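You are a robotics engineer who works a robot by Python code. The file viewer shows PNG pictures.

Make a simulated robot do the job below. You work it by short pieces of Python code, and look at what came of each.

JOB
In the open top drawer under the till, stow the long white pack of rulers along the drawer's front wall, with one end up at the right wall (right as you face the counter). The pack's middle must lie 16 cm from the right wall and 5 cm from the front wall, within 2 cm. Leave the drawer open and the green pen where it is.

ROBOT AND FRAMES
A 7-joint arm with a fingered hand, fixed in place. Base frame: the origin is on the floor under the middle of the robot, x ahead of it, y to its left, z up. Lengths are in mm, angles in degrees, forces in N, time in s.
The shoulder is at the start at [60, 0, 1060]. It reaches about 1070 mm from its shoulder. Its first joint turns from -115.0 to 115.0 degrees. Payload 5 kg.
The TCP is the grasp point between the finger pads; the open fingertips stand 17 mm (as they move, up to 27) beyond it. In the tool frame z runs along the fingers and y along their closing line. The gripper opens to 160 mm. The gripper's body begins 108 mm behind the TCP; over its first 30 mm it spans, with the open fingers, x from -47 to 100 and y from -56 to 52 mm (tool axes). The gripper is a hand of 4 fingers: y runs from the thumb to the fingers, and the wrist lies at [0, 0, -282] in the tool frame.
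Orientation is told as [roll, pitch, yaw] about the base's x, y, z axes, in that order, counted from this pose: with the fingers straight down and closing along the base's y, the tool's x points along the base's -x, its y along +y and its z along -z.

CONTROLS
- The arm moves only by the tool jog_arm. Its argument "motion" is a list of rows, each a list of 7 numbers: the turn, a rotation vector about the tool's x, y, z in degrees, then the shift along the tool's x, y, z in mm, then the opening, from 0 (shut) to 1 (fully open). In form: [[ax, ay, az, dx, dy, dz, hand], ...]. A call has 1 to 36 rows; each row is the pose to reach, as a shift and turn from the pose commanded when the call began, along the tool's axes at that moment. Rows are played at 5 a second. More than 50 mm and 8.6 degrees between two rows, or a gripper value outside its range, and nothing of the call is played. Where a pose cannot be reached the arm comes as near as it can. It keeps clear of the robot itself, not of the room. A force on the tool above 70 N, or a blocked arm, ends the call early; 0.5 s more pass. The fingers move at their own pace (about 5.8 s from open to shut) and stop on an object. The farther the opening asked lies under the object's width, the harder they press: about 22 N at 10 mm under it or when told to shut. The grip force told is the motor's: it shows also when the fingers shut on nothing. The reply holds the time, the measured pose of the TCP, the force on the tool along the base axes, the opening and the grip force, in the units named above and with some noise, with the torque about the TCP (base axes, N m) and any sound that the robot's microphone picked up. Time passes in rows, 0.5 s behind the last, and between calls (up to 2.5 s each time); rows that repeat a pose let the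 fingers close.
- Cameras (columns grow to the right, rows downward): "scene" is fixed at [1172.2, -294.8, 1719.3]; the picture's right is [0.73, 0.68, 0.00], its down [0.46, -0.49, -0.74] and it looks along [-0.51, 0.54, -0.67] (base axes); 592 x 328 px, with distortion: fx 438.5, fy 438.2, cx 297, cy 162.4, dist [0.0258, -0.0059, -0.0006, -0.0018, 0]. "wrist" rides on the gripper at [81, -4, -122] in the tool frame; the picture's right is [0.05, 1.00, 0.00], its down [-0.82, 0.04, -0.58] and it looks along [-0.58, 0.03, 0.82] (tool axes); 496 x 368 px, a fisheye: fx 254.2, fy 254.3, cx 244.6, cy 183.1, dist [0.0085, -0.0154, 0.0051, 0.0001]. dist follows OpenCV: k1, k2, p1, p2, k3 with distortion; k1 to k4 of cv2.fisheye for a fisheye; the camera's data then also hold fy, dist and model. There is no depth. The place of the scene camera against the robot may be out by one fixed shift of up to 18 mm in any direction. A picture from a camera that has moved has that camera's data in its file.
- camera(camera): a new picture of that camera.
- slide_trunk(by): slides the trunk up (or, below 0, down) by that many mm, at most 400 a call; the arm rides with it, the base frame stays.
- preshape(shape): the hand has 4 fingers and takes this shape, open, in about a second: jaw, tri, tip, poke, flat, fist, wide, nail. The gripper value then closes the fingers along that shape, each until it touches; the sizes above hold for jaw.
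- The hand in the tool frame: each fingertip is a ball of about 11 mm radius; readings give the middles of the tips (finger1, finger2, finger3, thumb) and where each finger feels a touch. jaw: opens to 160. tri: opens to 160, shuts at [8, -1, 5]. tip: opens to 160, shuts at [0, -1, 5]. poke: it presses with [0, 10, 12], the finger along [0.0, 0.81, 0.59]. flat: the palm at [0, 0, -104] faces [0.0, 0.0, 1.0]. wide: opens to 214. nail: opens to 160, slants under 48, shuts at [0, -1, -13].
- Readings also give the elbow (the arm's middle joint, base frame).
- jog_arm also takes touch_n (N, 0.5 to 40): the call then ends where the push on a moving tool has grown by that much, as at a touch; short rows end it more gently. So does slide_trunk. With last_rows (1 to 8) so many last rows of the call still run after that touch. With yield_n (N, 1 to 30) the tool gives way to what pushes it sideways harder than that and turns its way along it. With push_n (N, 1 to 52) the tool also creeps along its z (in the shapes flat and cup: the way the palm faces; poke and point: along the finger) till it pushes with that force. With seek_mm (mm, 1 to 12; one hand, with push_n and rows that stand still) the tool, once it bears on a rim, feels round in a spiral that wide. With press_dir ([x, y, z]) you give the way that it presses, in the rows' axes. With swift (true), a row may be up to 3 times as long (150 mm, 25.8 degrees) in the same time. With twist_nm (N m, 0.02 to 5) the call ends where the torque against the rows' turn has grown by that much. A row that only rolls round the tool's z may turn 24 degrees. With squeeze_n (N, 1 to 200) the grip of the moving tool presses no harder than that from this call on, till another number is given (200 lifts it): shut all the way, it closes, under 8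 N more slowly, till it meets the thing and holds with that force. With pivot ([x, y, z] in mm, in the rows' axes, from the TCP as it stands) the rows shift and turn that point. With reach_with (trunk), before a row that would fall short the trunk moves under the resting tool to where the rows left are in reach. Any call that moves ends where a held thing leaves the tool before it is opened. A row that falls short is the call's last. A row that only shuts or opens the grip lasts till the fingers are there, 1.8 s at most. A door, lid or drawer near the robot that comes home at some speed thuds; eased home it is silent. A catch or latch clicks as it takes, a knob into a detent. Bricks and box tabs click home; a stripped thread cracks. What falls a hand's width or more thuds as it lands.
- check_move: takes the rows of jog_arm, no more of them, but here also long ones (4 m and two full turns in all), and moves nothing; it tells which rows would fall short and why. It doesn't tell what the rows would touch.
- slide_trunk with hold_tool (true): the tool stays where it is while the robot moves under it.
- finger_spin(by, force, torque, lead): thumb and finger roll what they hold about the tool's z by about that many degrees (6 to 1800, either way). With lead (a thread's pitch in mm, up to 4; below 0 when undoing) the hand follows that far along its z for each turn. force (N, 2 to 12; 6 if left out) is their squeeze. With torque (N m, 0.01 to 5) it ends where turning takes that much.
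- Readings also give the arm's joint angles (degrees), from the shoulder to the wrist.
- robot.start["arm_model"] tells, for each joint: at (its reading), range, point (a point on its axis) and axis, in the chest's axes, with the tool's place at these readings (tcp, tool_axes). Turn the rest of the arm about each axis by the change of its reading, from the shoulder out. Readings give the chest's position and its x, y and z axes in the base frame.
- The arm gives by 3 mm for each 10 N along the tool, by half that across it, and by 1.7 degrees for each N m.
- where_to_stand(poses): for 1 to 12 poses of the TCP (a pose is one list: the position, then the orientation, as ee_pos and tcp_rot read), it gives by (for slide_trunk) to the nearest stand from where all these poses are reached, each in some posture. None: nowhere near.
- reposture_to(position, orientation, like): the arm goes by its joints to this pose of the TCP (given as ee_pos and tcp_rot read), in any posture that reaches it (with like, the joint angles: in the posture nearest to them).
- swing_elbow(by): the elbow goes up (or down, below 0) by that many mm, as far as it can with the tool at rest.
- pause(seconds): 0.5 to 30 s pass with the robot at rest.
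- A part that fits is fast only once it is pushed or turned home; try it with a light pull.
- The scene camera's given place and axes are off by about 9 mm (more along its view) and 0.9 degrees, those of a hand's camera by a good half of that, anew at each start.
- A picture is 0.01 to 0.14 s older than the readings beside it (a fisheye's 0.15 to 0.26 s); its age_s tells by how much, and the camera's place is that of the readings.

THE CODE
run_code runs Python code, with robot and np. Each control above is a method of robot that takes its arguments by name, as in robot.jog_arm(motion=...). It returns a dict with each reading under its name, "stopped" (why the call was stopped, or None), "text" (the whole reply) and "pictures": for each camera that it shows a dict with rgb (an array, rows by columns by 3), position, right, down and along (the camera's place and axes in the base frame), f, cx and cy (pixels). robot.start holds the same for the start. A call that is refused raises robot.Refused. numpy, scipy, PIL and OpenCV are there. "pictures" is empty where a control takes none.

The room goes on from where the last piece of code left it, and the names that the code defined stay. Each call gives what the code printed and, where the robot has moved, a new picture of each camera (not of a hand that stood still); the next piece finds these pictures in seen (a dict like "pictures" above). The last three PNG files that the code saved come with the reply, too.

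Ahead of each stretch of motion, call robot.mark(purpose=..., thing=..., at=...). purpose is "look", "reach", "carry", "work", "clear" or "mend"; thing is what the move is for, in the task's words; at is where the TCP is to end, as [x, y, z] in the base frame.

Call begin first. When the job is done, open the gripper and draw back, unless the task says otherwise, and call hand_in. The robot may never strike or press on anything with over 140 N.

Request:
begin()

```text
The code runs in /workdir/runs/start0.
t: 0.0
ee_pos: [619.2, 110.2, 981.0]
tcp_rot: [0.0, 0.0, 0.0]
ft_force: [-0.2, -0.1, -0.9]
ft_torque: [-0.01, 0.03, 0.0]
finger_gap: 160.2
grip_force: 0.0
shape: jaw
fingertips: [[30.3, 89.7, 7.2], [0.2, 89.9, 7.9], [-29.5, 90.2, 7.0], [-0.7, -92.1, 4.1]]
joint angles: [-6.5, 24.8, 6.2, 90.6, -24.4, 76.4, -98.2]
elbow: [253.0, 28.7, 1393.1]
trunk travel left (down, up): [-669.0, 321.0]
chest position: [0.3, -0.4, 1059.9]
chest axes: [[1.0, 0.0002, -0.0001], [-0.0002, 1.0, -0.0001], [0.0001, 0.0001, 1.0]]
at 0 s; pictures: scene, wrist
```

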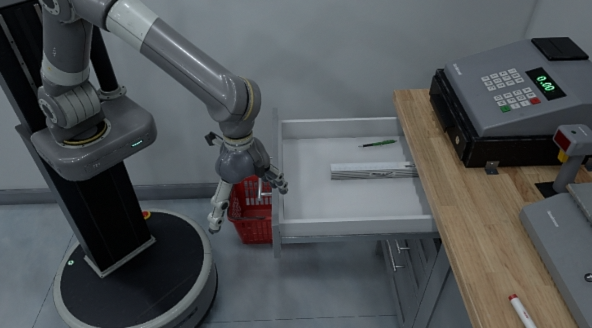

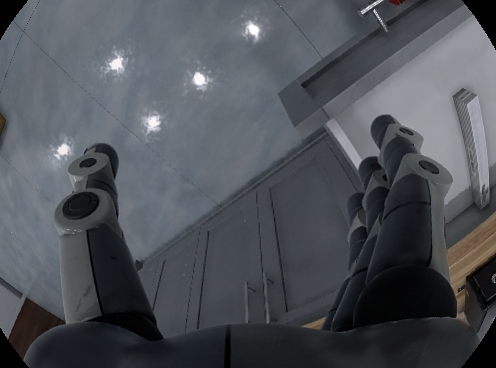

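```python
import cv2, os
from PIL import Image
print(robot.start.keys())
for k,v in robot.start['pictures'].items():
    print(k,{a:(b if a!='rgb' else b.shape) for a,b in v.items()})
print(robot.start['arm_model'])
S=robot.start['pictures']['scene']; W0=robot.start['pictures']['wrist']
im=Image.fromarray(S['rgb']); im.resize((1776,984),Image.LANCZOS).save('s.png')
im.crop((250,80,470,270)).resize((1540,1330),Image.BICUBIC).save('s_c.png')
Image.fromarray(W0['rgb']).resize((1488,1104),Image.LANCZOS).save('w.png')
```

```text
dict_keys(['stopped', 'text', 't', 'ee_pos', 'tcp_rot', 'ft_force', 'ft_torque', 'finger_gap', 'grip_force', 'shape', 'fingertips', 'joint angles', 'elbow', 'trunk travel left (down, up)', 'chest position', 'chest axes', 'pictures', 'arm_model'])
scene {'position': array([1172.2, -294.8, 1719.3]), 'right': array([0.7325, 0.6808, 0.    ]), 'down': array([ 0.4566, -0.4912, -0.7418]), 'along': array([-0.505 ,  0.5433, -0.6706]), 'f': 438.5, 'cx': 297.0, 'cy': 162.4, 'fy': 438.2, 'dist': array([ 0.0258, -0.0059, -0.0006, -0.0018,  0.    ]), 'model': 'radial', 'age_s': 0.021, 'rgb': (328, 592, 3)}
wrist {'position': array([ 535.8,  105.6, 1103.6]), 'right': array([-5.270e-02,  9.986e-01,  3.000e-04]), 'down': array([0.8147, 0.0428, 0.5782]), 'along': array([ 0.5774,  0.0307, -0.8159]), 'f': 254.2, 'cx': 244.6, 'cy': 183.1, 'fy': 254.3, 'dist': array([ 0.0085, -0.0154,  0.0051,  0.0001]), 'model': 'fisheye', 'age_s': 0.182, 'rgb': (368, 496, 3)}
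{'at': [-6.46, 24.79, 6.19, 90.63, -24.36, 76.37, -98.16], 'range': [[-112.0, 112.0], [-18.0, 155.0], [-147.0, 147.0], [2.0, 147.0], [-164.0, 164.0], [-164.0, 164.0], [-172.0, 172.0]], 'point': [[59.9, -0.1, -99.9], [59.9, -0.1, 0.1], [108.3, 5.4, 105.4], [256.1, 26.4, 334.8], [383.6, 54.5, 316.9], [618.9, 110.2, 202.8], [618.9, 110.2, 132.8]], 'axis': [[0.0001, 0.0001, -1.0], [-0.1126, 0.9936, 0.0001], [0.4165, 0.0471, 0.9079], [-0.2092, 0.9768, 0.0453], [0.8801, 0.2083, -0.4267], [0.1229, 0.8571, -0.5003], [0.0002, -0.0001, -1.0]], 'slides': [False, False, False, False, False, False, False], 'tcp': [618.9, 110.2, -78.9], 'tool_axes': [[-1.0, -0.0001, -0.0002], [-0.0001, 1.0, -0.0001], [0.0002, -0.0001, -1.0]]}
at 0 s; pictures: s.png, s_c.png, w.png
```

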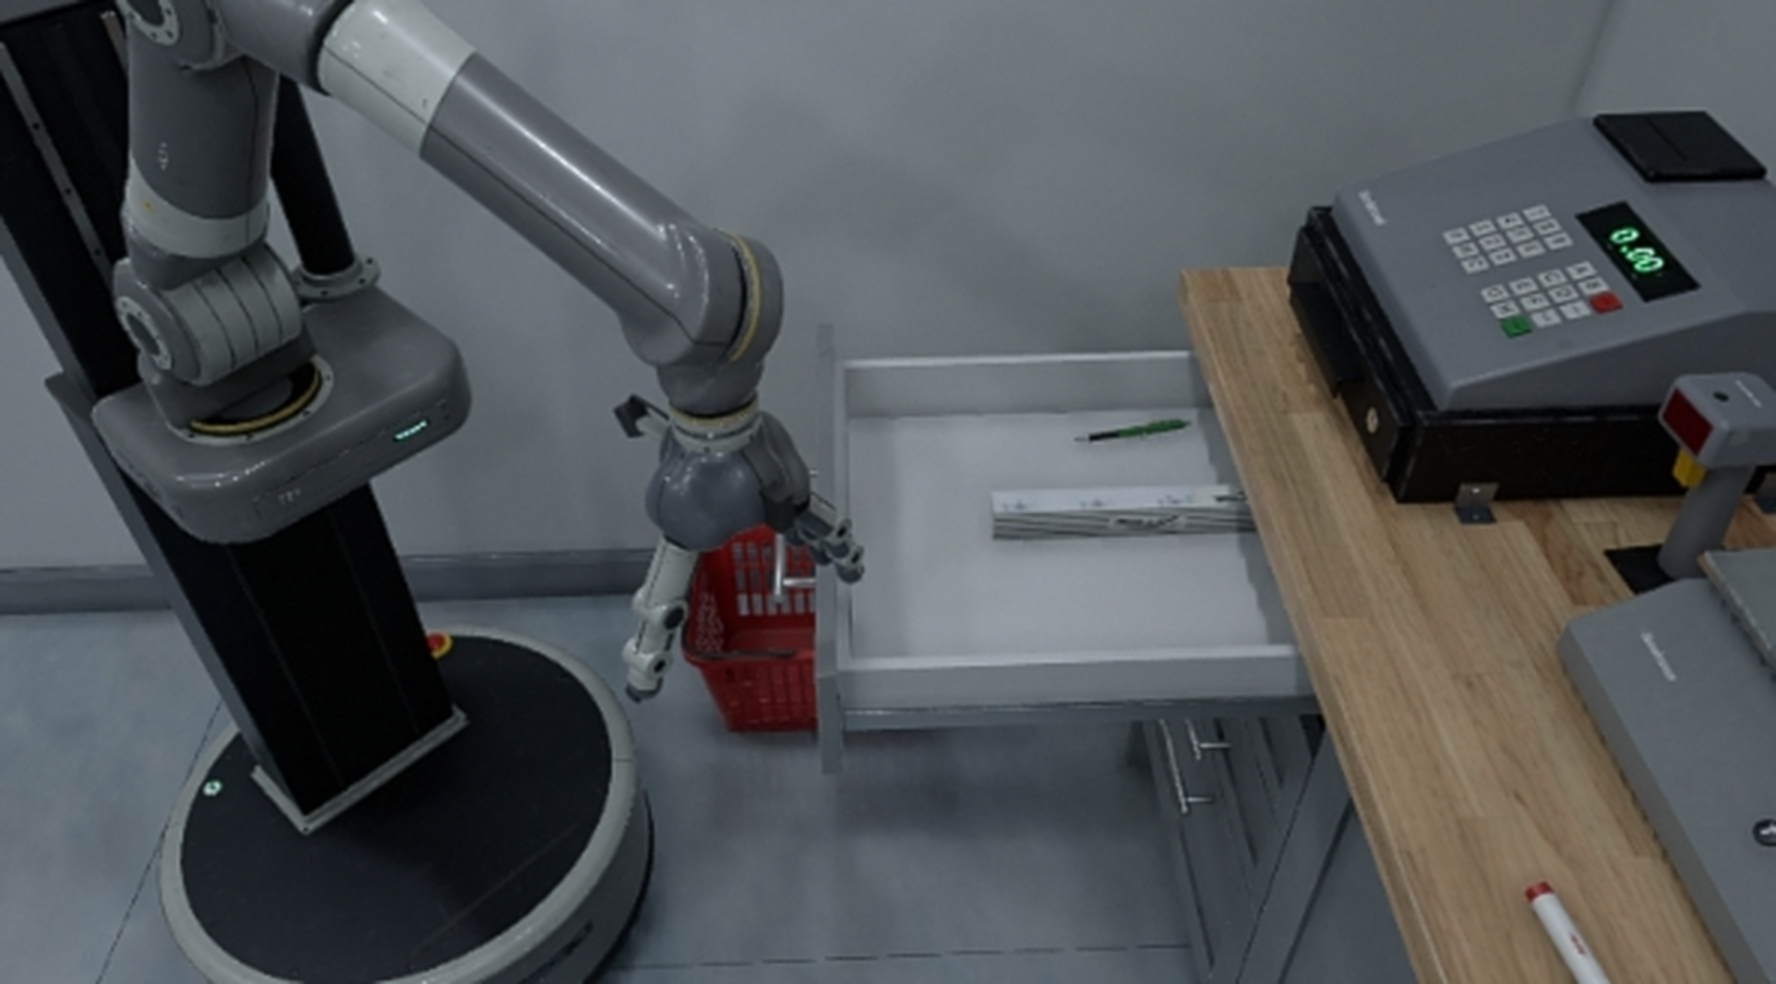

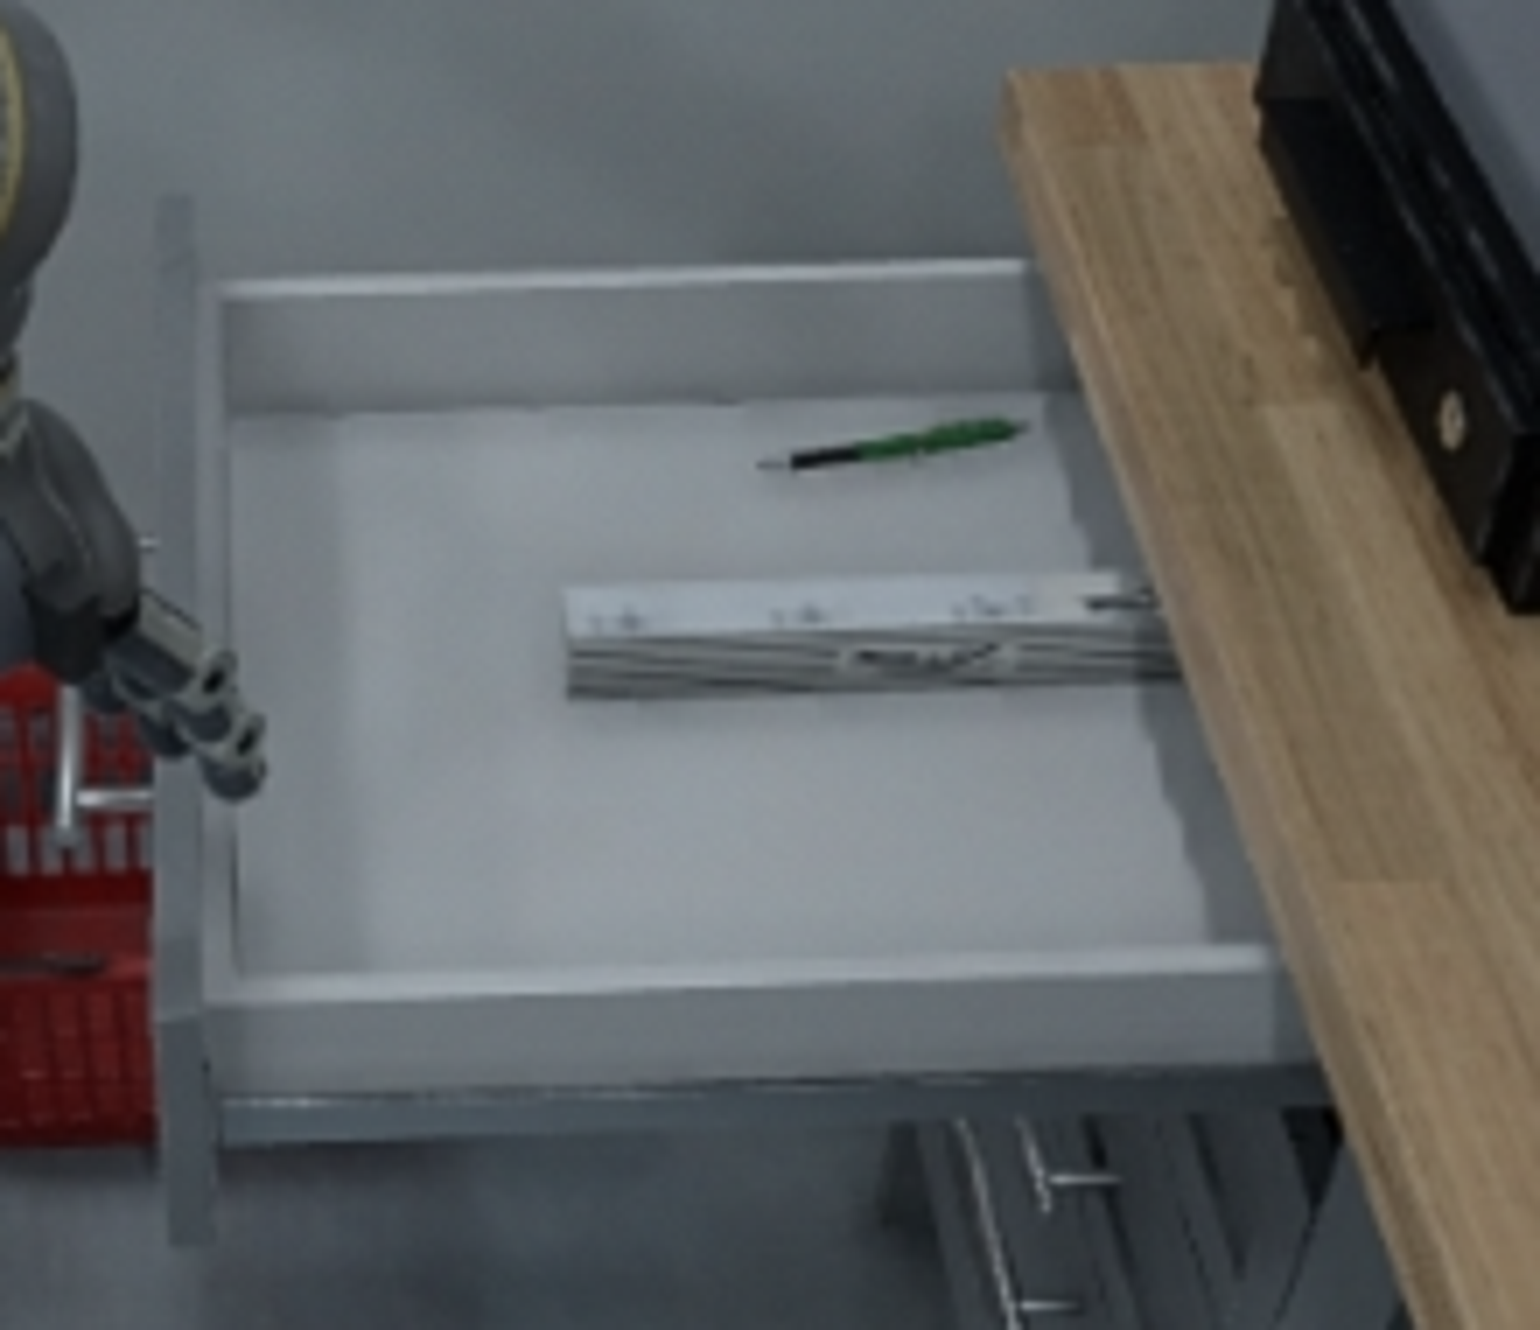

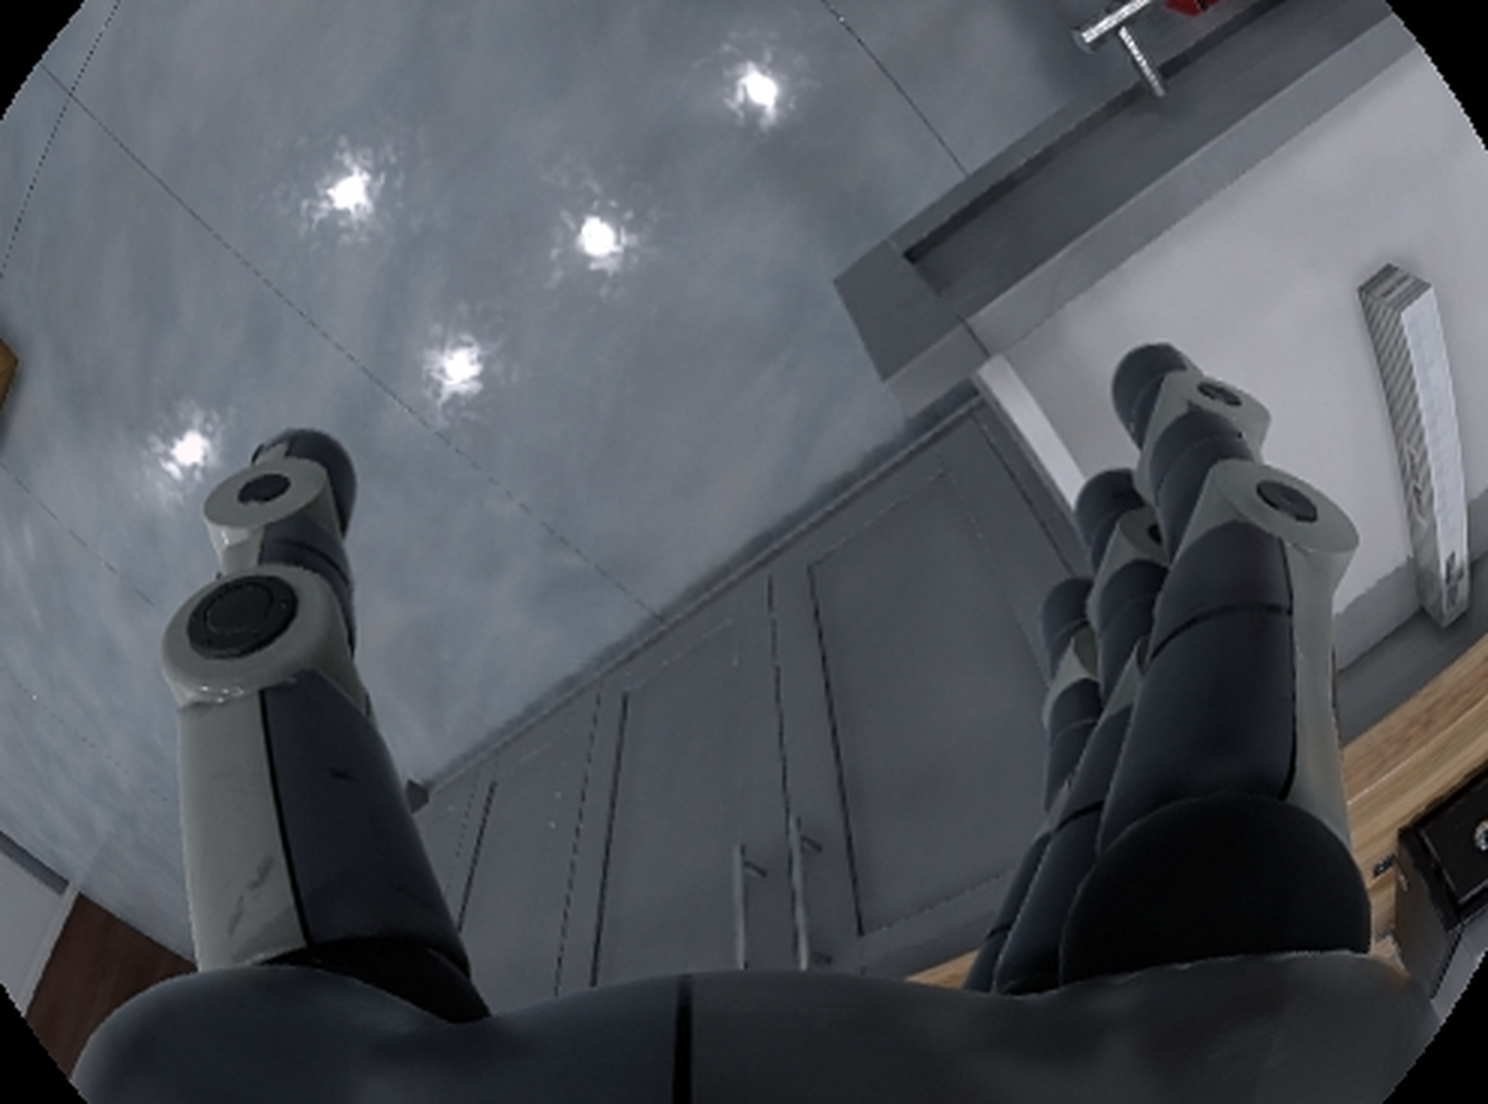

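```python
from scipy.spatial.transform import Rotation as Rot
def avg(cam,n=8):
    ps=[robot.camera(camera=cam)['pictures'][cam] for _ in range(n)]
    P=dict(ps[-1]); P['rgb']=np.mean([p['rgb'].astype(float) for p in ps],0)
    for k in ['position','right','down','along']:
        P[k]=np.mean([p[k] for p in ps],0)
    return P
def KK(P): return np.array([[P['f'],0,P['cx']],[0,P['fy'],P['cy']],[0,0,1.]])
def RR(P):
    R=np.array([P['right'],P['down'],P['along']]).T
    u,s,vt=np.linalg.svd(R); return u@vt
def ray(P,uv):
    uv=np.array(uv,float).reshape(-1,1,2)
    if P['model']=='fisheye': n=cv2.fisheye.undistortPoints(uv,KK(P),np.array(P['dist'],float))
    else: n=cv2.undistortPoints(uv,KK(P),np.array(P['dist'],float))
    n=n.reshape(-1,2); d=np.c_[n,np.ones(len(n))]@RR(P).T
    d/=np.linalg.norm(d,axis=1)[:,None]
    return d if len(d)>1 else d[0]
def proj(P,X):
    X=np.array(X,float).reshape(-1,3); c=(X-P['position'])@RR(P)
    if P['model']=='fisheye':
        r=np.hypot(c[:,0],c[:,1]); th=np.arctan2(r,c[:,2]); k=P['dist']
        td=th*(1+k[0]*th**2+k[1]*th**4+k[2]*th**6+k[3]*th**8)
        uv=np.c_[P['f']*td*c[:,0]/r+P['cx'],P['fy']*td*c[:,1]/r+P['cy']]
    else:
        uv=cv2.projectPoints(c.reshape(-1,1,3),np.zeros(3),np.zeros(3),KK(P),np.array(P['dist'],float))[0].reshape(-1,2)
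    return uv if len(uv)>1 else uv[0]
def onz(P,uv,z):
    d=ray(P,uv); o=P['position']
    if d.ndim==1: return o+d*(z-o[2])/d[2]
    return o+d*((z-o[2])/d[:,2])[:,None]
def tri(*obs):
    A=np.zeros((3,3));b=np.zeros(3)
    for P,uv in obs:
        d=ray(P,uv);M=np.eye(3)-np.outer(d,d);A+=M;b+=M@P['position']
    X=np.linalg.solve(A,b)
    return X,[float(np.linalg.norm(np.cross(X-P['position'],ray(P,uv)))) for P,uv in obs]
def crop(P,box,sc,name,gain=1.0,grid=10,pts=None,lines=None):
    x0,y0,x1,y1=box
    a=np.clip(np.asarray(P['rgb'],float)[y0:y1,x0:x1]*gain,0,255).astype(np.float32)
    a=np.clip(cv2.resize(a,None,fx=sc,fy=sc,interpolation=cv2.INTER_CUBIC),0,255).astype(np.uint8).copy()
    T=lambda u,v:(int(round((u-x0+.5)*sc-.5)),int(round((v-y0+.5)*sc-.5)))
    for u in range((x0//grid+1)*grid,x1,grid):
        p=T(u,y0)[0]; cv2.line(a,(p,0),(p,8),(255,255,0),1); cv2.putText(a,str(u),(p-12,22),0,.4,(255,255,0),1)
        for v in range((y0//grid+1)*grid,y1,grid): cv2.circle(a,T(u,v),1,(255,255,0),-1)
    for v in range((y0//grid+1)*grid,y1,grid):
        p=T(x0,v)[1]; cv2.line(a,(0,p),(8,p),(255,255,0),1); cv2.putText(a,str(v),(10,p+4),0,.4,(255,255,0),1)
    if pts is not None:
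        for p in pts: cv2.drawMarker(a,T(*p),(255,0,0),cv2.MARKER_CROSS,10,1)
    if lines is not None:
        for A_,B_,col in lines:
            q=proj(P,np.linspace(A_,B_,25))
            for i in range(24): cv2.line(a,T(*q[i]),T(*q[i+1]),col,1,cv2.LINE_AA)
    Image.fromarray(a).save(name)
np.set_printoptions(precision=1,suppress=True)
S0=avg('scene');W0=avg('wrist')
crop(S0,(260,100,360,180),14,'a.png',1.3)
crop(S0,(250,180,350,265),14,'b.png',1.3)
crop(W0,(410,60,496,240),8,'c.png',1.4)
```

```text
at 0 s; pictures: a.png, b.png, c.png
```

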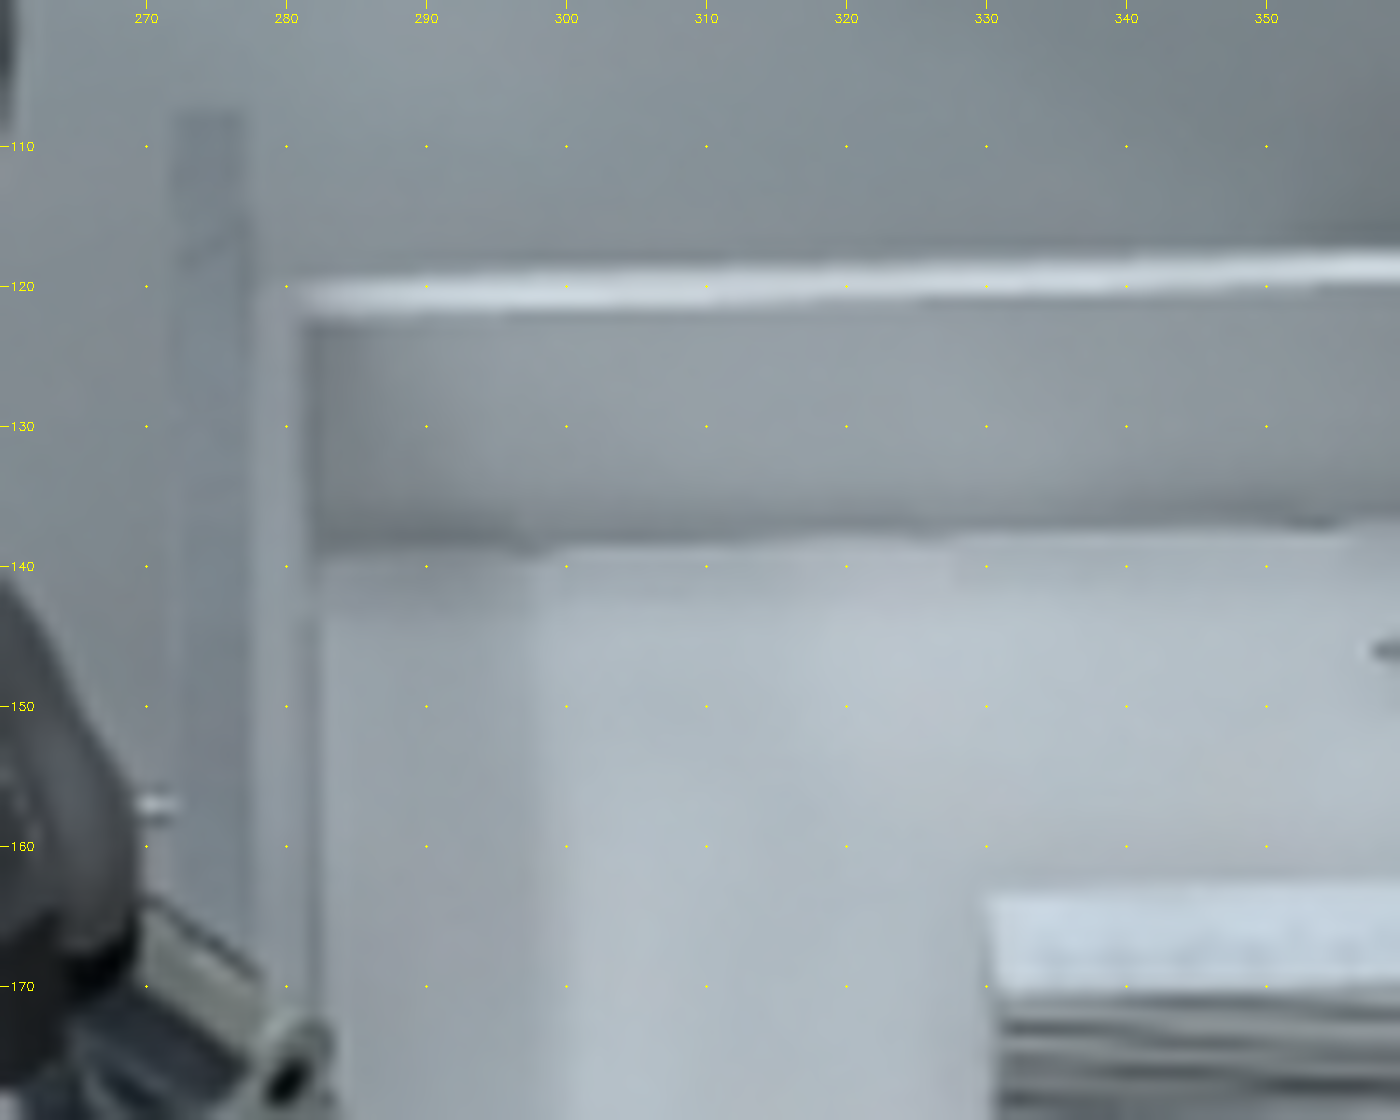

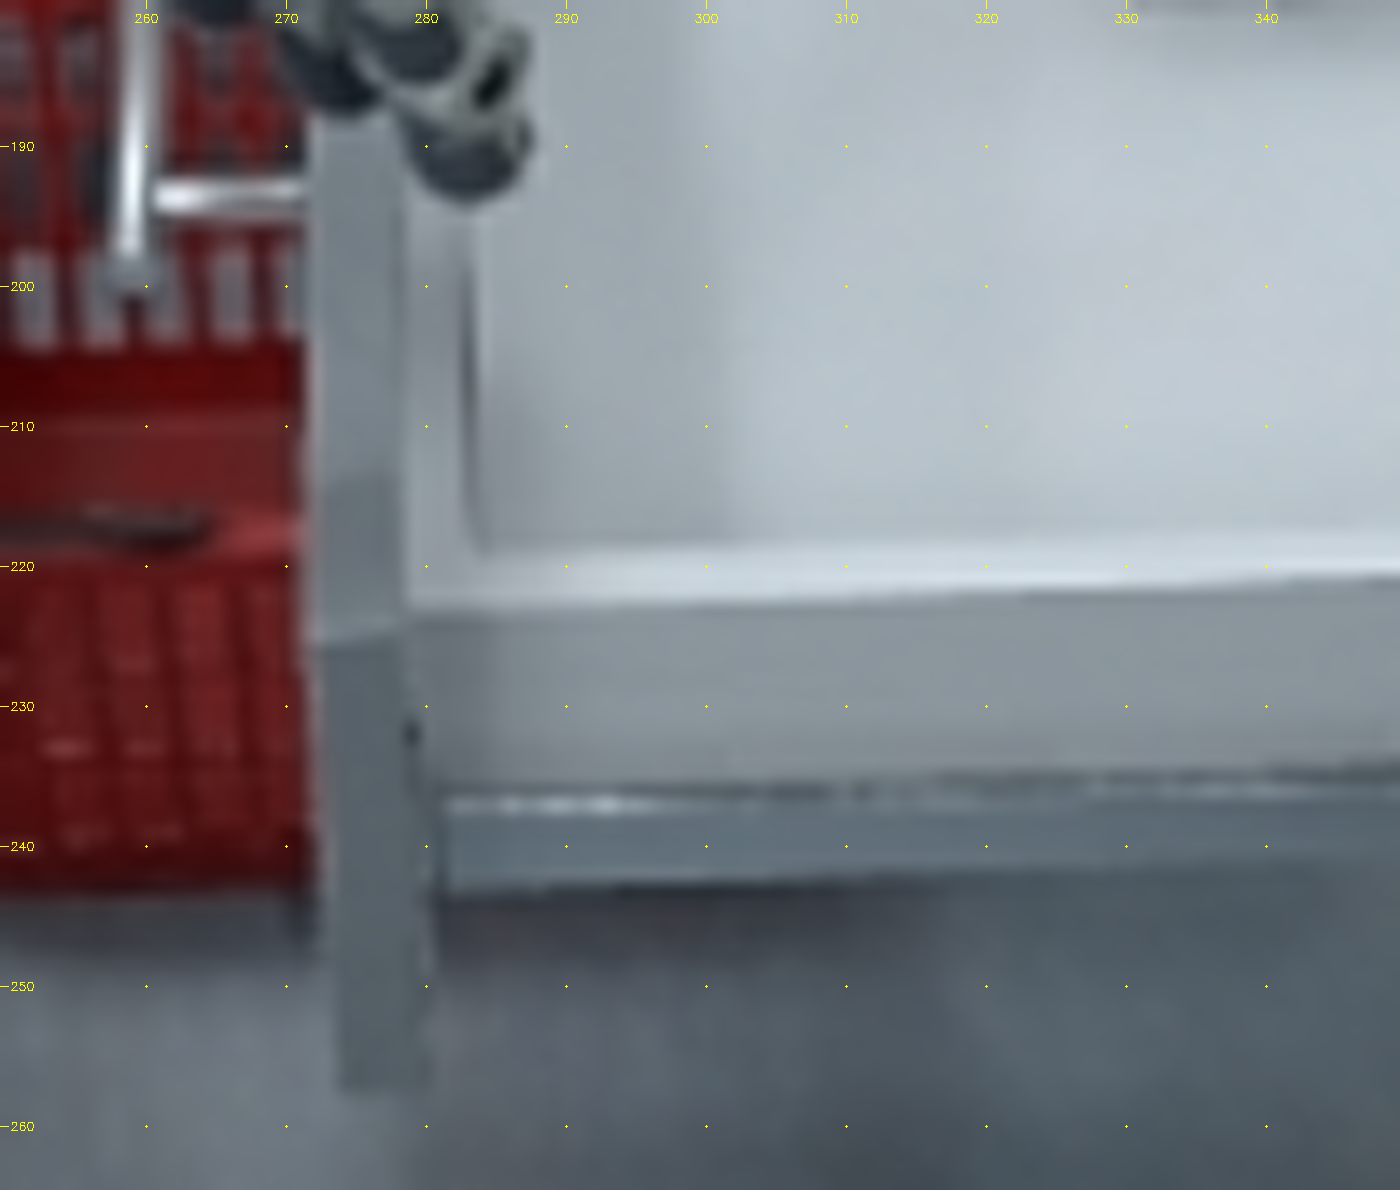

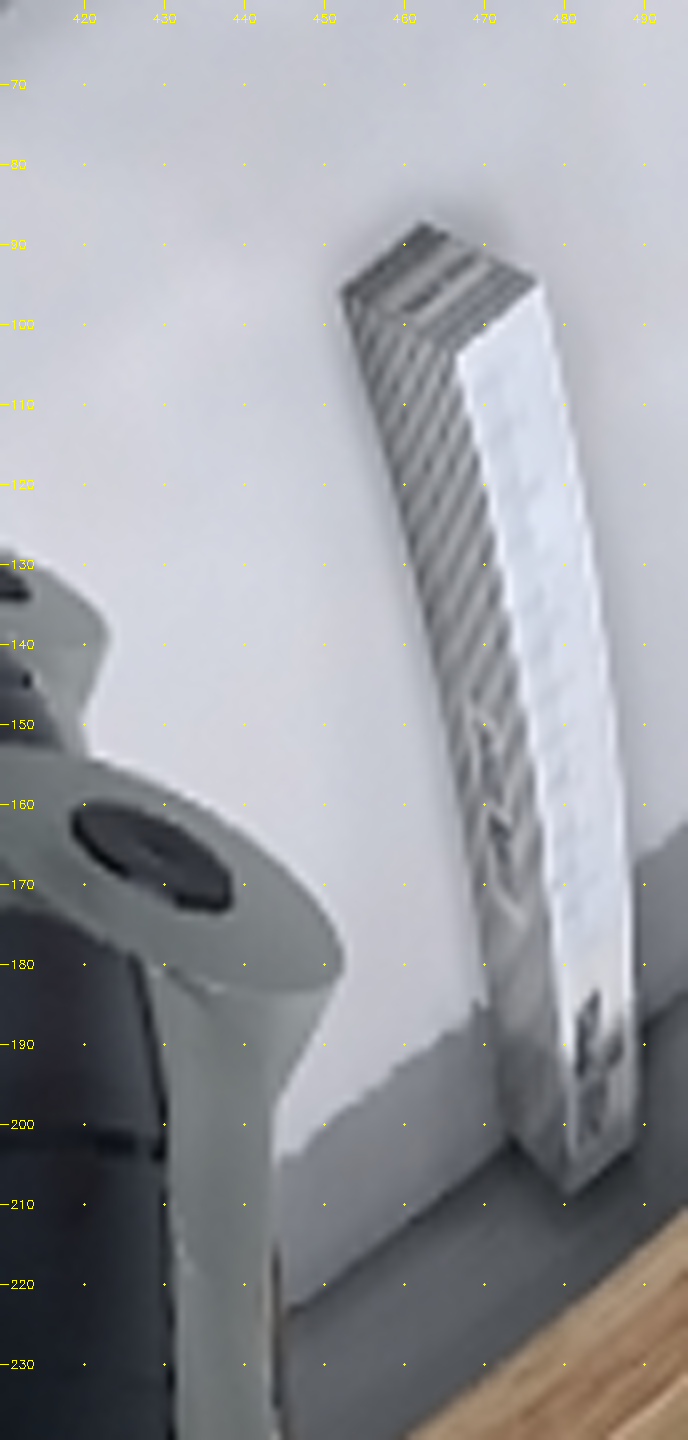

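```python
crop(S0,(320,125,440,200),12,'a.png',1.3)
crop(W0,(265,0,425,170),8,'b.png',1.7)
crop(S0,(195,120,300,245),10,'c.png',1.6,pts=[proj(S0,np.array(robot.start['ee_pos'])+np.array(t)*[-1,1,-1]) for t in robot.start['fingertips']])
for n,a,b in [('pack top near',(330.6,170.7),(466.3,103.8)),('pack top far',(330,163.4),(477.3,95)),('pack bot near',(330.8,179.3),(452,96))]:
    print(n,tri((S0,a),(W0,b)))
```

```text
pack top near (array([577.6, 494.4, 784.4]), [8.94863590339168, 8.948635903391395])
pack top far (array([554.6, 520. , 783.3]), [9.112530587935252, 9.112530587935183])
pack bot near (array([578.2, 495.8, 744.3]), [10.910463297012498, 10.910463297012415])
at 0 s; pictures: a.png, b.png, c.png
```

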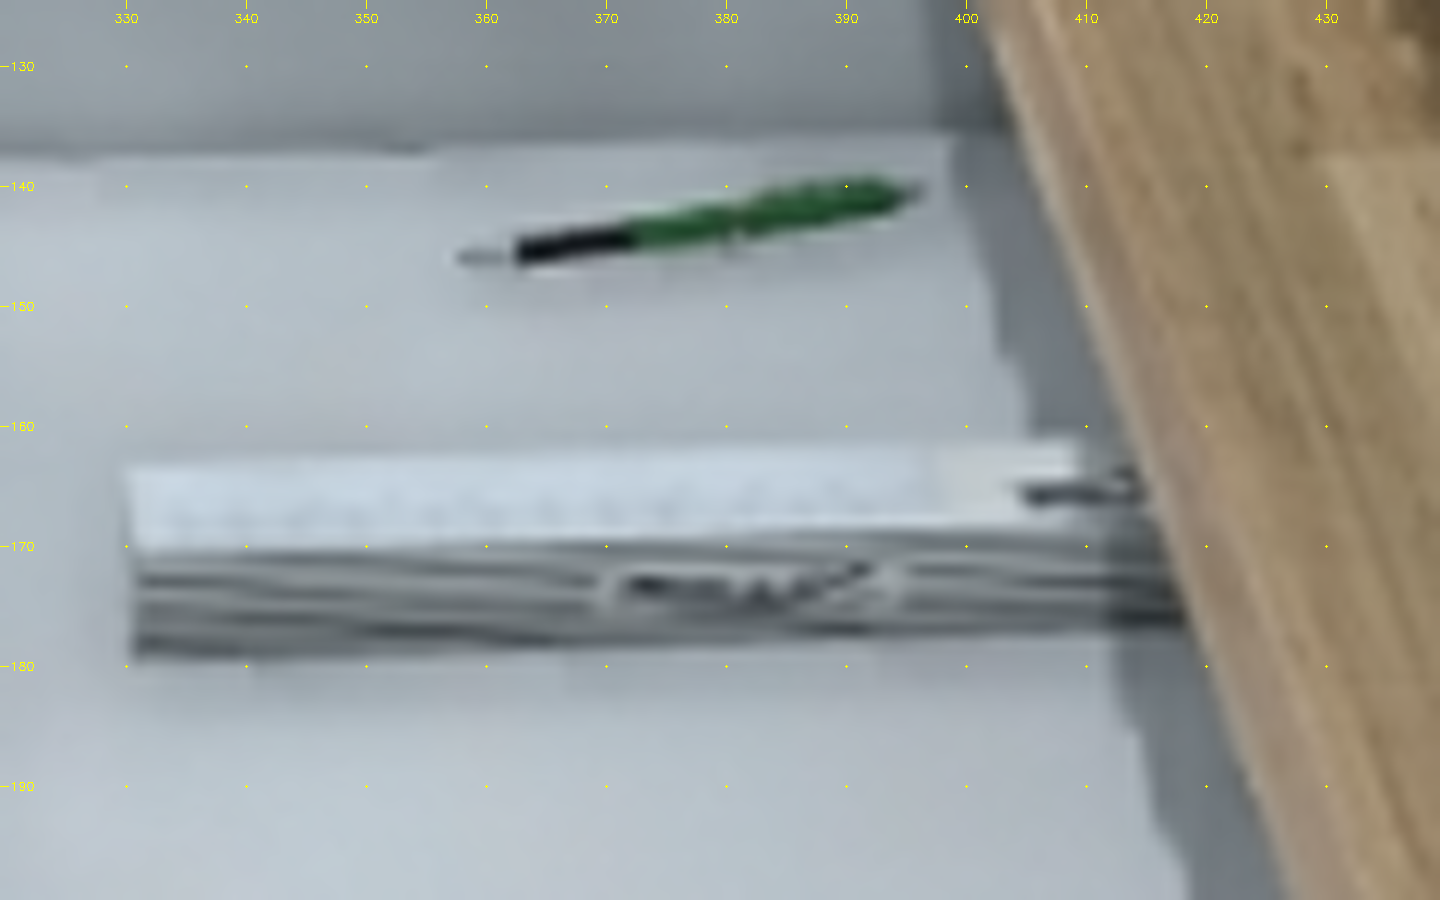

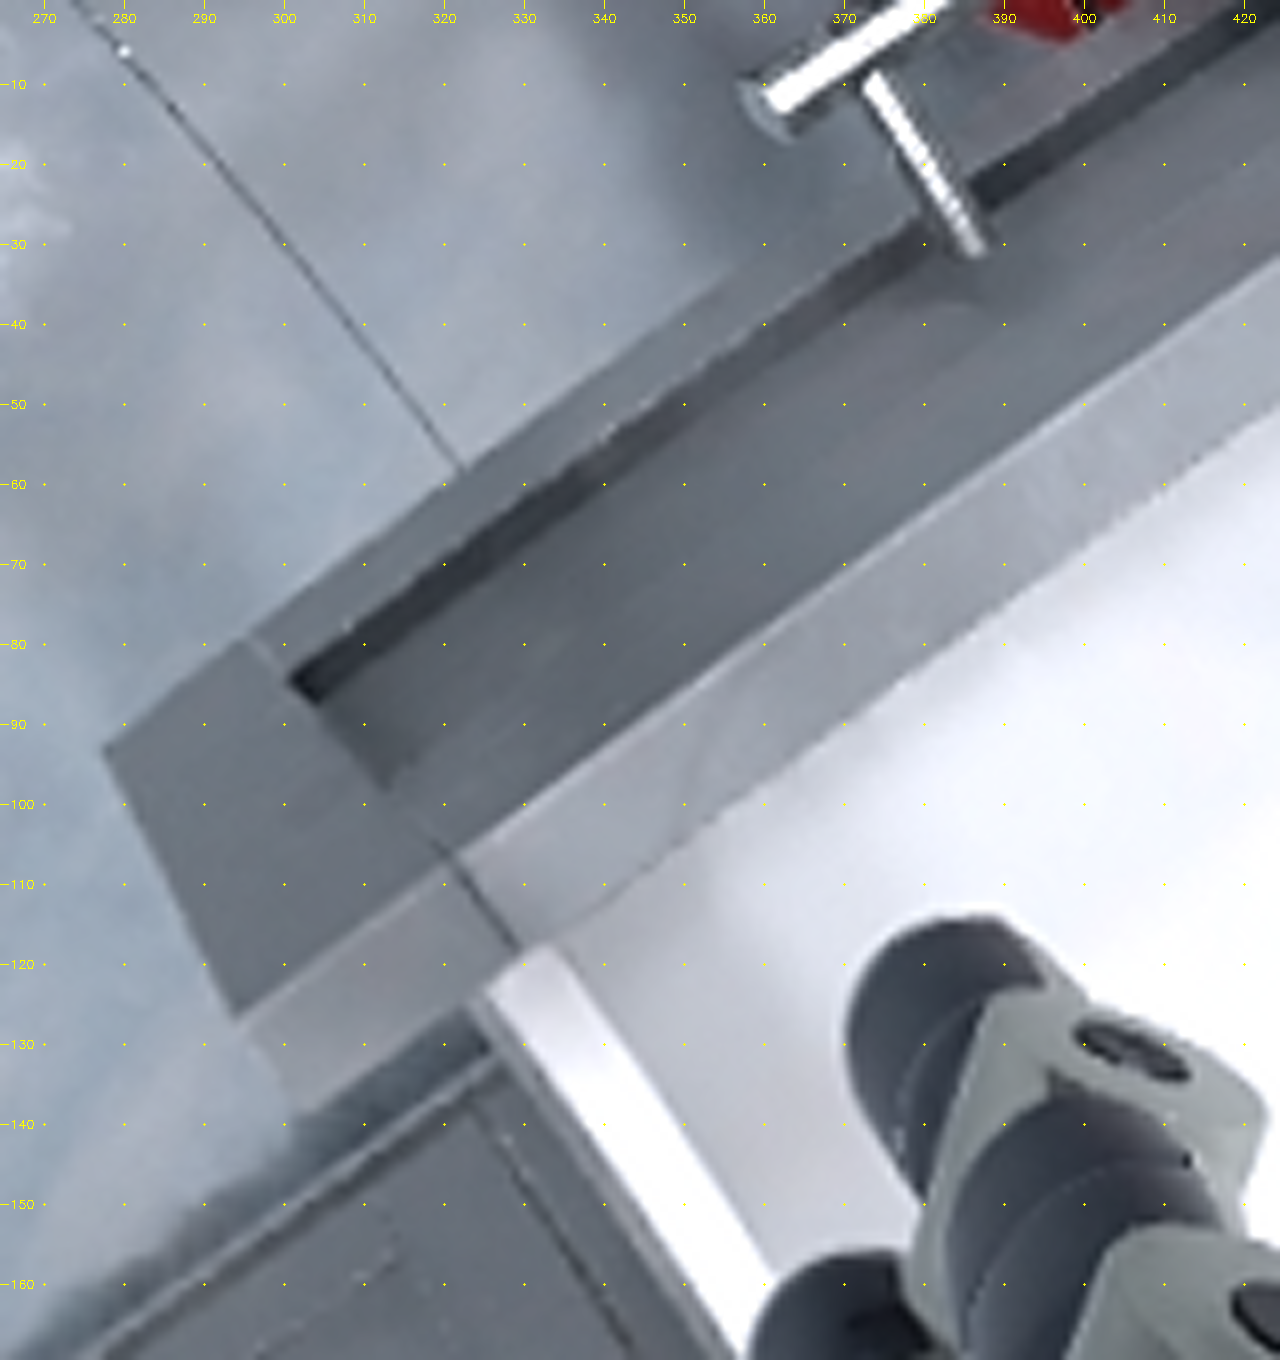

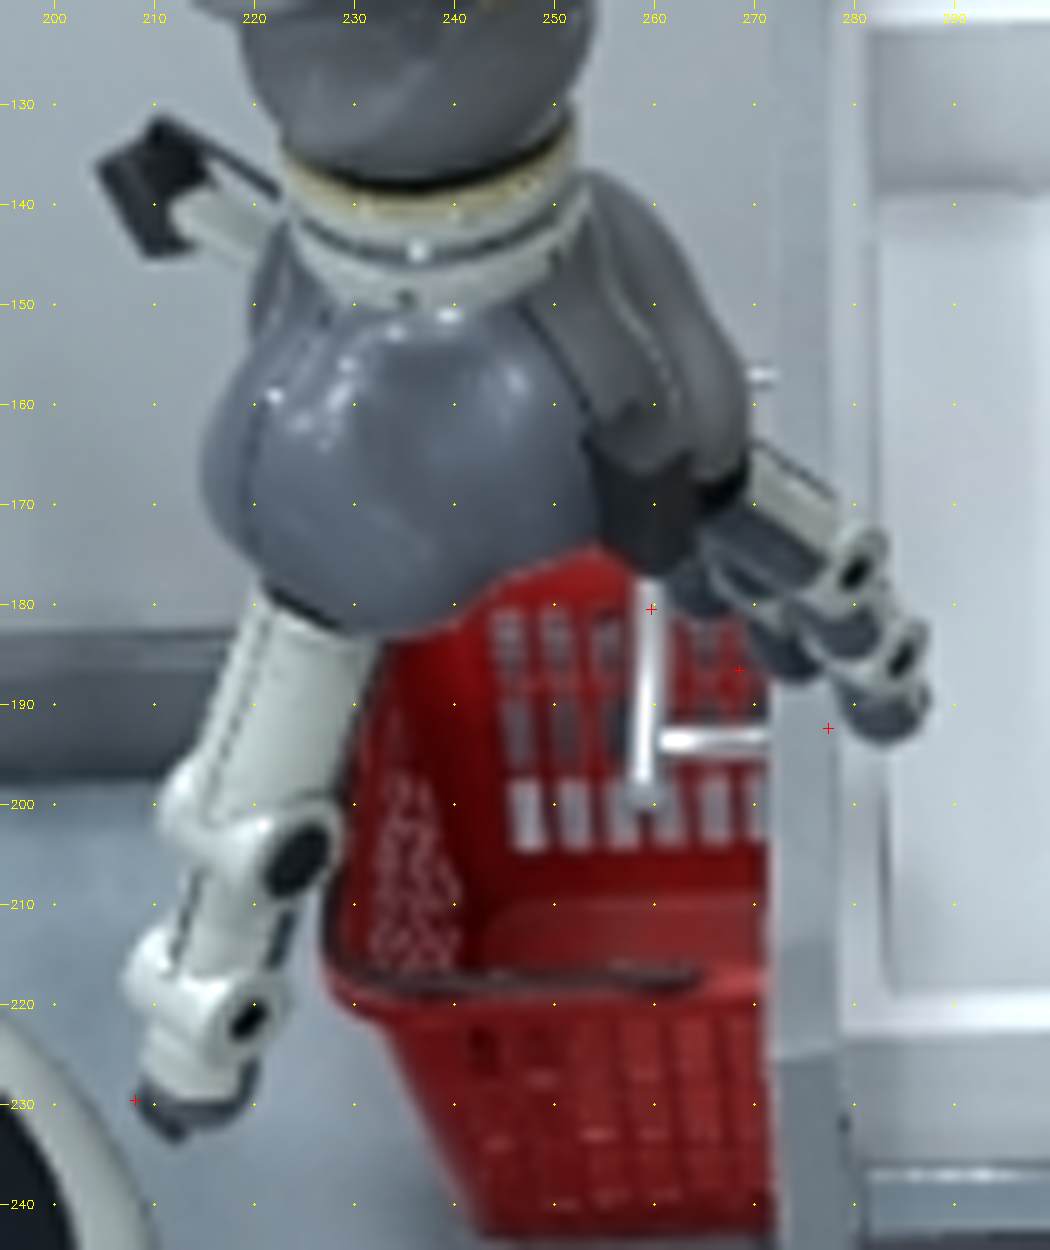

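```python
from scipy.optimize import least_squares
R0=np.diag([-1.,1,-1])
def Rtool(rpy): return Rot.from_euler('xyz',rpy,degrees=True).as_matrix()@R0
W0['tp']=np.array(robot.start['ee_pos']);W0['tR']=Rtool(robot.start['tcp_rot'])
init=dict(ox=590,oy=200,yaw=50,zf=745,zw=830,Wd=460,tw=12,tp=19,pe=40,pzt=860,pzb=700,D=460,ca=410,cz=900,ct=35,
          pa=150,pb=250,pyaw=0,PL=300,PW=35,PH=40,
          sx=0,sy=0,sz=0,srx=0,sry=0,srz=0,wx=0,wy=0,wz=0,wrx=0,wry=0,wrz=0,ha=-60,hb=130,hz=790)
def corr(P,m):
    Q=dict(P)
    if P['model']=='fisheye':
        tR=P['tR'];Q['position']=P['position']+tR@np.array([m['wx'],m['wy'],m['wz']])
        dR=Rot.from_rotvec(tR@np.radians([m['wrx'],m['wry'],m['wrz']])).as_matrix()
    else:
        Q['position']=P['position']+np.array([m['sx'],m['sy'],m['sz']])
        dR=Rot.from_rotvec(np.radians([m['srx'],m['sry'],m['srz']])).as_matrix()
    for k in ['right','down','along']:Q[k]=dR@P[k]
    return Q
def Dp(m,a,b,z):
    c,s=np.cos(np.radians(m['yaw'])),np.sin(np.radians(m['yaw']))
    return np.array([m['ox']+a*c-b*s,m['oy']+a*s+b*c,z])
def Dinv(m,X):
    c,s=np.cos(np.radians(m['yaw'])),np.sin(np.radians(m['yaw']));x,y=X[0]-m['ox'],X[1]-m['oy']
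    return np.array([x*c+y*s,-x*s+y*c,X[2]])
def Pk(m,l,w,h): # l 0..1 front to back, w -1 right/+1 left, h 0/1
    c,s=np.cos(np.radians(m['pyaw'])),np.sin(np.radians(m['pyaw']));L=l*m['PL'];Wv=w*m['PW']/2
    return Dp(m,m['pa']+L*c-Wv*s,m['pb']+L*s+Wv*c,m['zf']+h*m['PH'])
tips0=[W0['tp']+W0['tR']@np.array(t) for t in [[30,90,7],[0,90,7.5],[-30,90,7],[0,-92.3,4]]]
fo=lambda m:-m['tw']-m['tp']
PT=[(S0,(283,189.3),lambda m:tips0[2],.6),(S0,(274.3,183.3),lambda m:tips0[1],.7),(S0,(265.3,177.2),lambda m:tips0[0],.7),(S0,(214,227),lambda m:tips0[3],.8),
 (S0,(271.5,225.3),lambda m:Dp(m,fo(m),-m['pe'],m['pzt']),.7),(S0,(278.4,225),lambda m:Dp(m,-m['tw'],-m['pe'],m['pzt']),.8),
 (S0,(273.7,257.5),lambda m:Dp(m,fo(m),-m['pe'],m['pzb']),.5),(S0,(280.4,257.3),lambda m:Dp(m,-m['tw'],-m['pe'],m['pzb']),.6),
 (S0,(272,107.5),lambda m:Dp(m,fo(m),m['Wd']+m['pe'],m['pzt']),.6),(S0,(277,107.3),lambda m:Dp(m,-m['tw'],m['Wd']+m['pe'],m['pzt']),.6),
 (S0,(282.8,219.2),lambda m:Dp(m,0,0,m['zw']),.5),(S0,(281,122.3),lambda m:Dp(m,0,m['Wd'],m['zw']),.5),(S0,(282,139),lambda m:Dp(m,0,m['Wd'],m['zf']),.6),
 (S0,(259,199.5),lambda m:Dp(m,m['ha'],m['hb'],m['hz']),.6),(W0,(360.3,13.5),lambda m:Dp(m,m['ha'],m['hb'],m['hz']),.7),
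 (W0,(277.3,93),lambda m:Dp(m,fo(m),-m['pe'],m['pzb']),.5),(W0,(294,127.3),lambda m:Dp(m,fo(m),-m['pe'],m['pzt']),.5),(W0,(302,138.7),lambda m:Dp(m,-m['tw'],-m['pe'],m['pzt']),1),
 (S0,(330.6,170.7),lambda m:Pk(m,0,-1,1),.4),(S0,(330,163.4),lambda m:Pk(m,0,1,1),.4),(S0,(330.4,179.6),lambda m:Pk(m,0,-1,0),.5),
 (W0,(466.3,103.8),lambda m:Pk(m,0,-1,1),.5),(W0,(477.3,95),lambda m:Pk(m,0,1,1),.5),(W0,(452,96),lambda m:Pk(m,0,-1,0),.5),(W0,(462.7,87.2),lambda m:Pk(m,0,1,0),.5),
 (W0,(480.7,208.7),lambda m:Pk(m,1,-1,1),.7),(W0,(488.7,202.5),lambda m:Pk(m,1,1,1),.7),(W0,(472.7,201.5),lambda m:Pk(m,1,-1,0),1),
]
LN=[(S0,[(300,218.6),(345,217.5)],lambda m:(Dp(m,0,0,m['zw']),Dp(m,300,0,m['zw'])),.4),
 (S0,[(300,222.5),(345,220.9)],lambda m:(Dp(m,0,-m['tw'],m['zw']),Dp(m,300,-m['tw'],m['zw'])),.4),
 (S0,[(300,121.7),(355,119.8)],lambda m:(Dp(m,0,m['Wd'],m['zw']),Dp(m,300,m['Wd'],m['zw'])),.4),
 (S0,[(305,138.5),(345,137.3),(395,135.7)],lambda m:(Dp(m,0,m['Wd'],m['zf']),Dp(m,300,m['Wd'],m['zf'])),.4),
 (W0,[(333.8,118),(361,159)],lambda m:(Dp(m,0,0,m['zw']),Dp(m,300,0,m['zw'])),.5),
 (W0,[(325,123.5),(357,168)],lambda m:(Dp(m,0,-m['tw'],m['zw']),Dp(m,300,-m['tw'],m['zw'])),.5),
 (W0,[(321.5,106.3),(380,62.3),(420,34.5)],lambda m:(Dp(m,fo(m),0,m['pzt']),Dp(m,fo(m),300,m['pzt'])),.6),
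 (W0,[(350,104.5),(400,67.8)],lambda m:(Dp(m,-m['tw'],0,m['pzt']),Dp(m,-m['tw'],300,m['pzt'])),.6),
 (S0,[(360,162.3),(405,161)],lambda m:(Pk(m,0,1,1),Pk(m,1,1,1)),.4),
 (S0,[(360,169.7),(405,168.4)],lambda m:(Pk(m,0,-1,1),Pk(m,1,-1,1)),.4),
 (S0,[(360,178.7),(415,176.9)],lambda m:(Pk(m,0,-1,0),Pk(m,1,-1,0)),.4),
 (W0,[(447,223),(470,204.3),(493,184.5)],lambda m:(Dp(m,m['D'],0,m['zf']),Dp(m,m['D'],300,m['zf'])),.7),
]
prior=dict(sx=10,sy=10,sz=10,srx=.55,sry=.55,srz=.55,wx=3,wy=3,wz=3,wrx=.35,wry=.35,wrz=.35)
def fit(m0,verbose=True):
    keys=list(m0)
    def res(x):
        m=dict(zip(keys,x));r=[];cache={}
        def C(P):
            if id(P) not in cache: cache[id(P)]=corr(P,m)
            return cache[id(P)]
        for P,uv,fn,s in PT: r+=list((proj(C(P),fn(m))-uv)/s)
        for P,uvs,fn,s in LN:
            Q=C(P);A,B=fn(m);n=np.cross(A-Q['position'],B-Q['position']);n/=np.linalg.norm(n)
            r+=list(np.atleast_2d(ray(Q,uvs))@n*Q['f']/s)
        for k in keys: r.append(m[k]/prior[k] if k in prior else (m[k]-init[k])/200)
        return np.array(r)
    o=least_squares(res,[m0[k] for k in keys],loss='soft_l1',f_scale=2,diff_step=None,x_scale='jac')
    sd=np.sqrt(np.diag(np.linalg.inv(o.jac.T@o.jac)))
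    if verbose:
        print(', '.join(f'{k}={v:.1f}±{s:.1f}' for k,v,s in zip(keys,o.x,sd)));print(o.fun[:-len(keys)])
    return dict(zip(keys,o.x))
M=fit(init)
crop(S0,(380,70,592,328),5,'a.png',1.3)
crop(W0,(280,150,496,368),6,'b.png',1.7)
```

```text
ox=626.8±2.2, oy=216.8±2.4, yaw=45.1±0.3, zf=758.3±4.2, zw=831.9±3.6, Wd=420.1±4.4, tw=12.0±0.6, tp=17.6±0.6, pe=41.5±0.7, pzt=861.1±3.4, pzb=723.8±4.6, D=479.4±5.7, ca=410.0±200.0, cz=900.0±200.0, ct=35.0±200.0, pa=147.7±1.6, pb=231.6±2.5, pyaw=-0.1±0.3, PL=318.8±4.6, PW=31.8±0.9, PH=38.9±0.9, sx=-5.7±5.5, sy=-4.4±5.5, sz=-1.1±7.0, srx=-0.6±0.3, sry=0.1±0.3, srz=-0.0±0.3, wx=-1.0±2.6, wy=3.1±2.0, wz=-0.8±2.6, wrx=-0.3±0.2, wry=0.0±0.3, wrz=-0.1±0.3, ha=-67.5±1.4, hb=113.3±2.7, hz=790.7±5.9
[ 0.2  0.  -0.2  0.1  0.1  0.1  0.2 -0.5 -0.6 -0.2 -0.3 -0.1 -0.4  0.2
 -0.7  0.1 -0.3  0.5  0.2  0.6  0.5  0.6  0.3 -0.4 -0.2  0.3  0.6 -0.5
 -0.4 -0.1  0.5 -0.  -0.9  0.2  1.2  0.2  0.6 -0.4 -0.2  0.2 -0.2  0.
 -0.2  0.3 -0.3 -0.7  0.2  0.   0.2  0.1 -0.3  1.3  0.6 -0.1 -0.5 -1.7
 -0.7  0.5  0.1  0.1  0.4 -0.2  0.1  0.2  0.1  0.1  0.2  0.9 -0.8 -0.1
 -1.   0.3  0.1  0.3 -0.6 -0.3  0.2  0.5  0.1 -0.1  0.8 -0.3 -0.6]
at 0 s; pictures: a.png, b.png
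```

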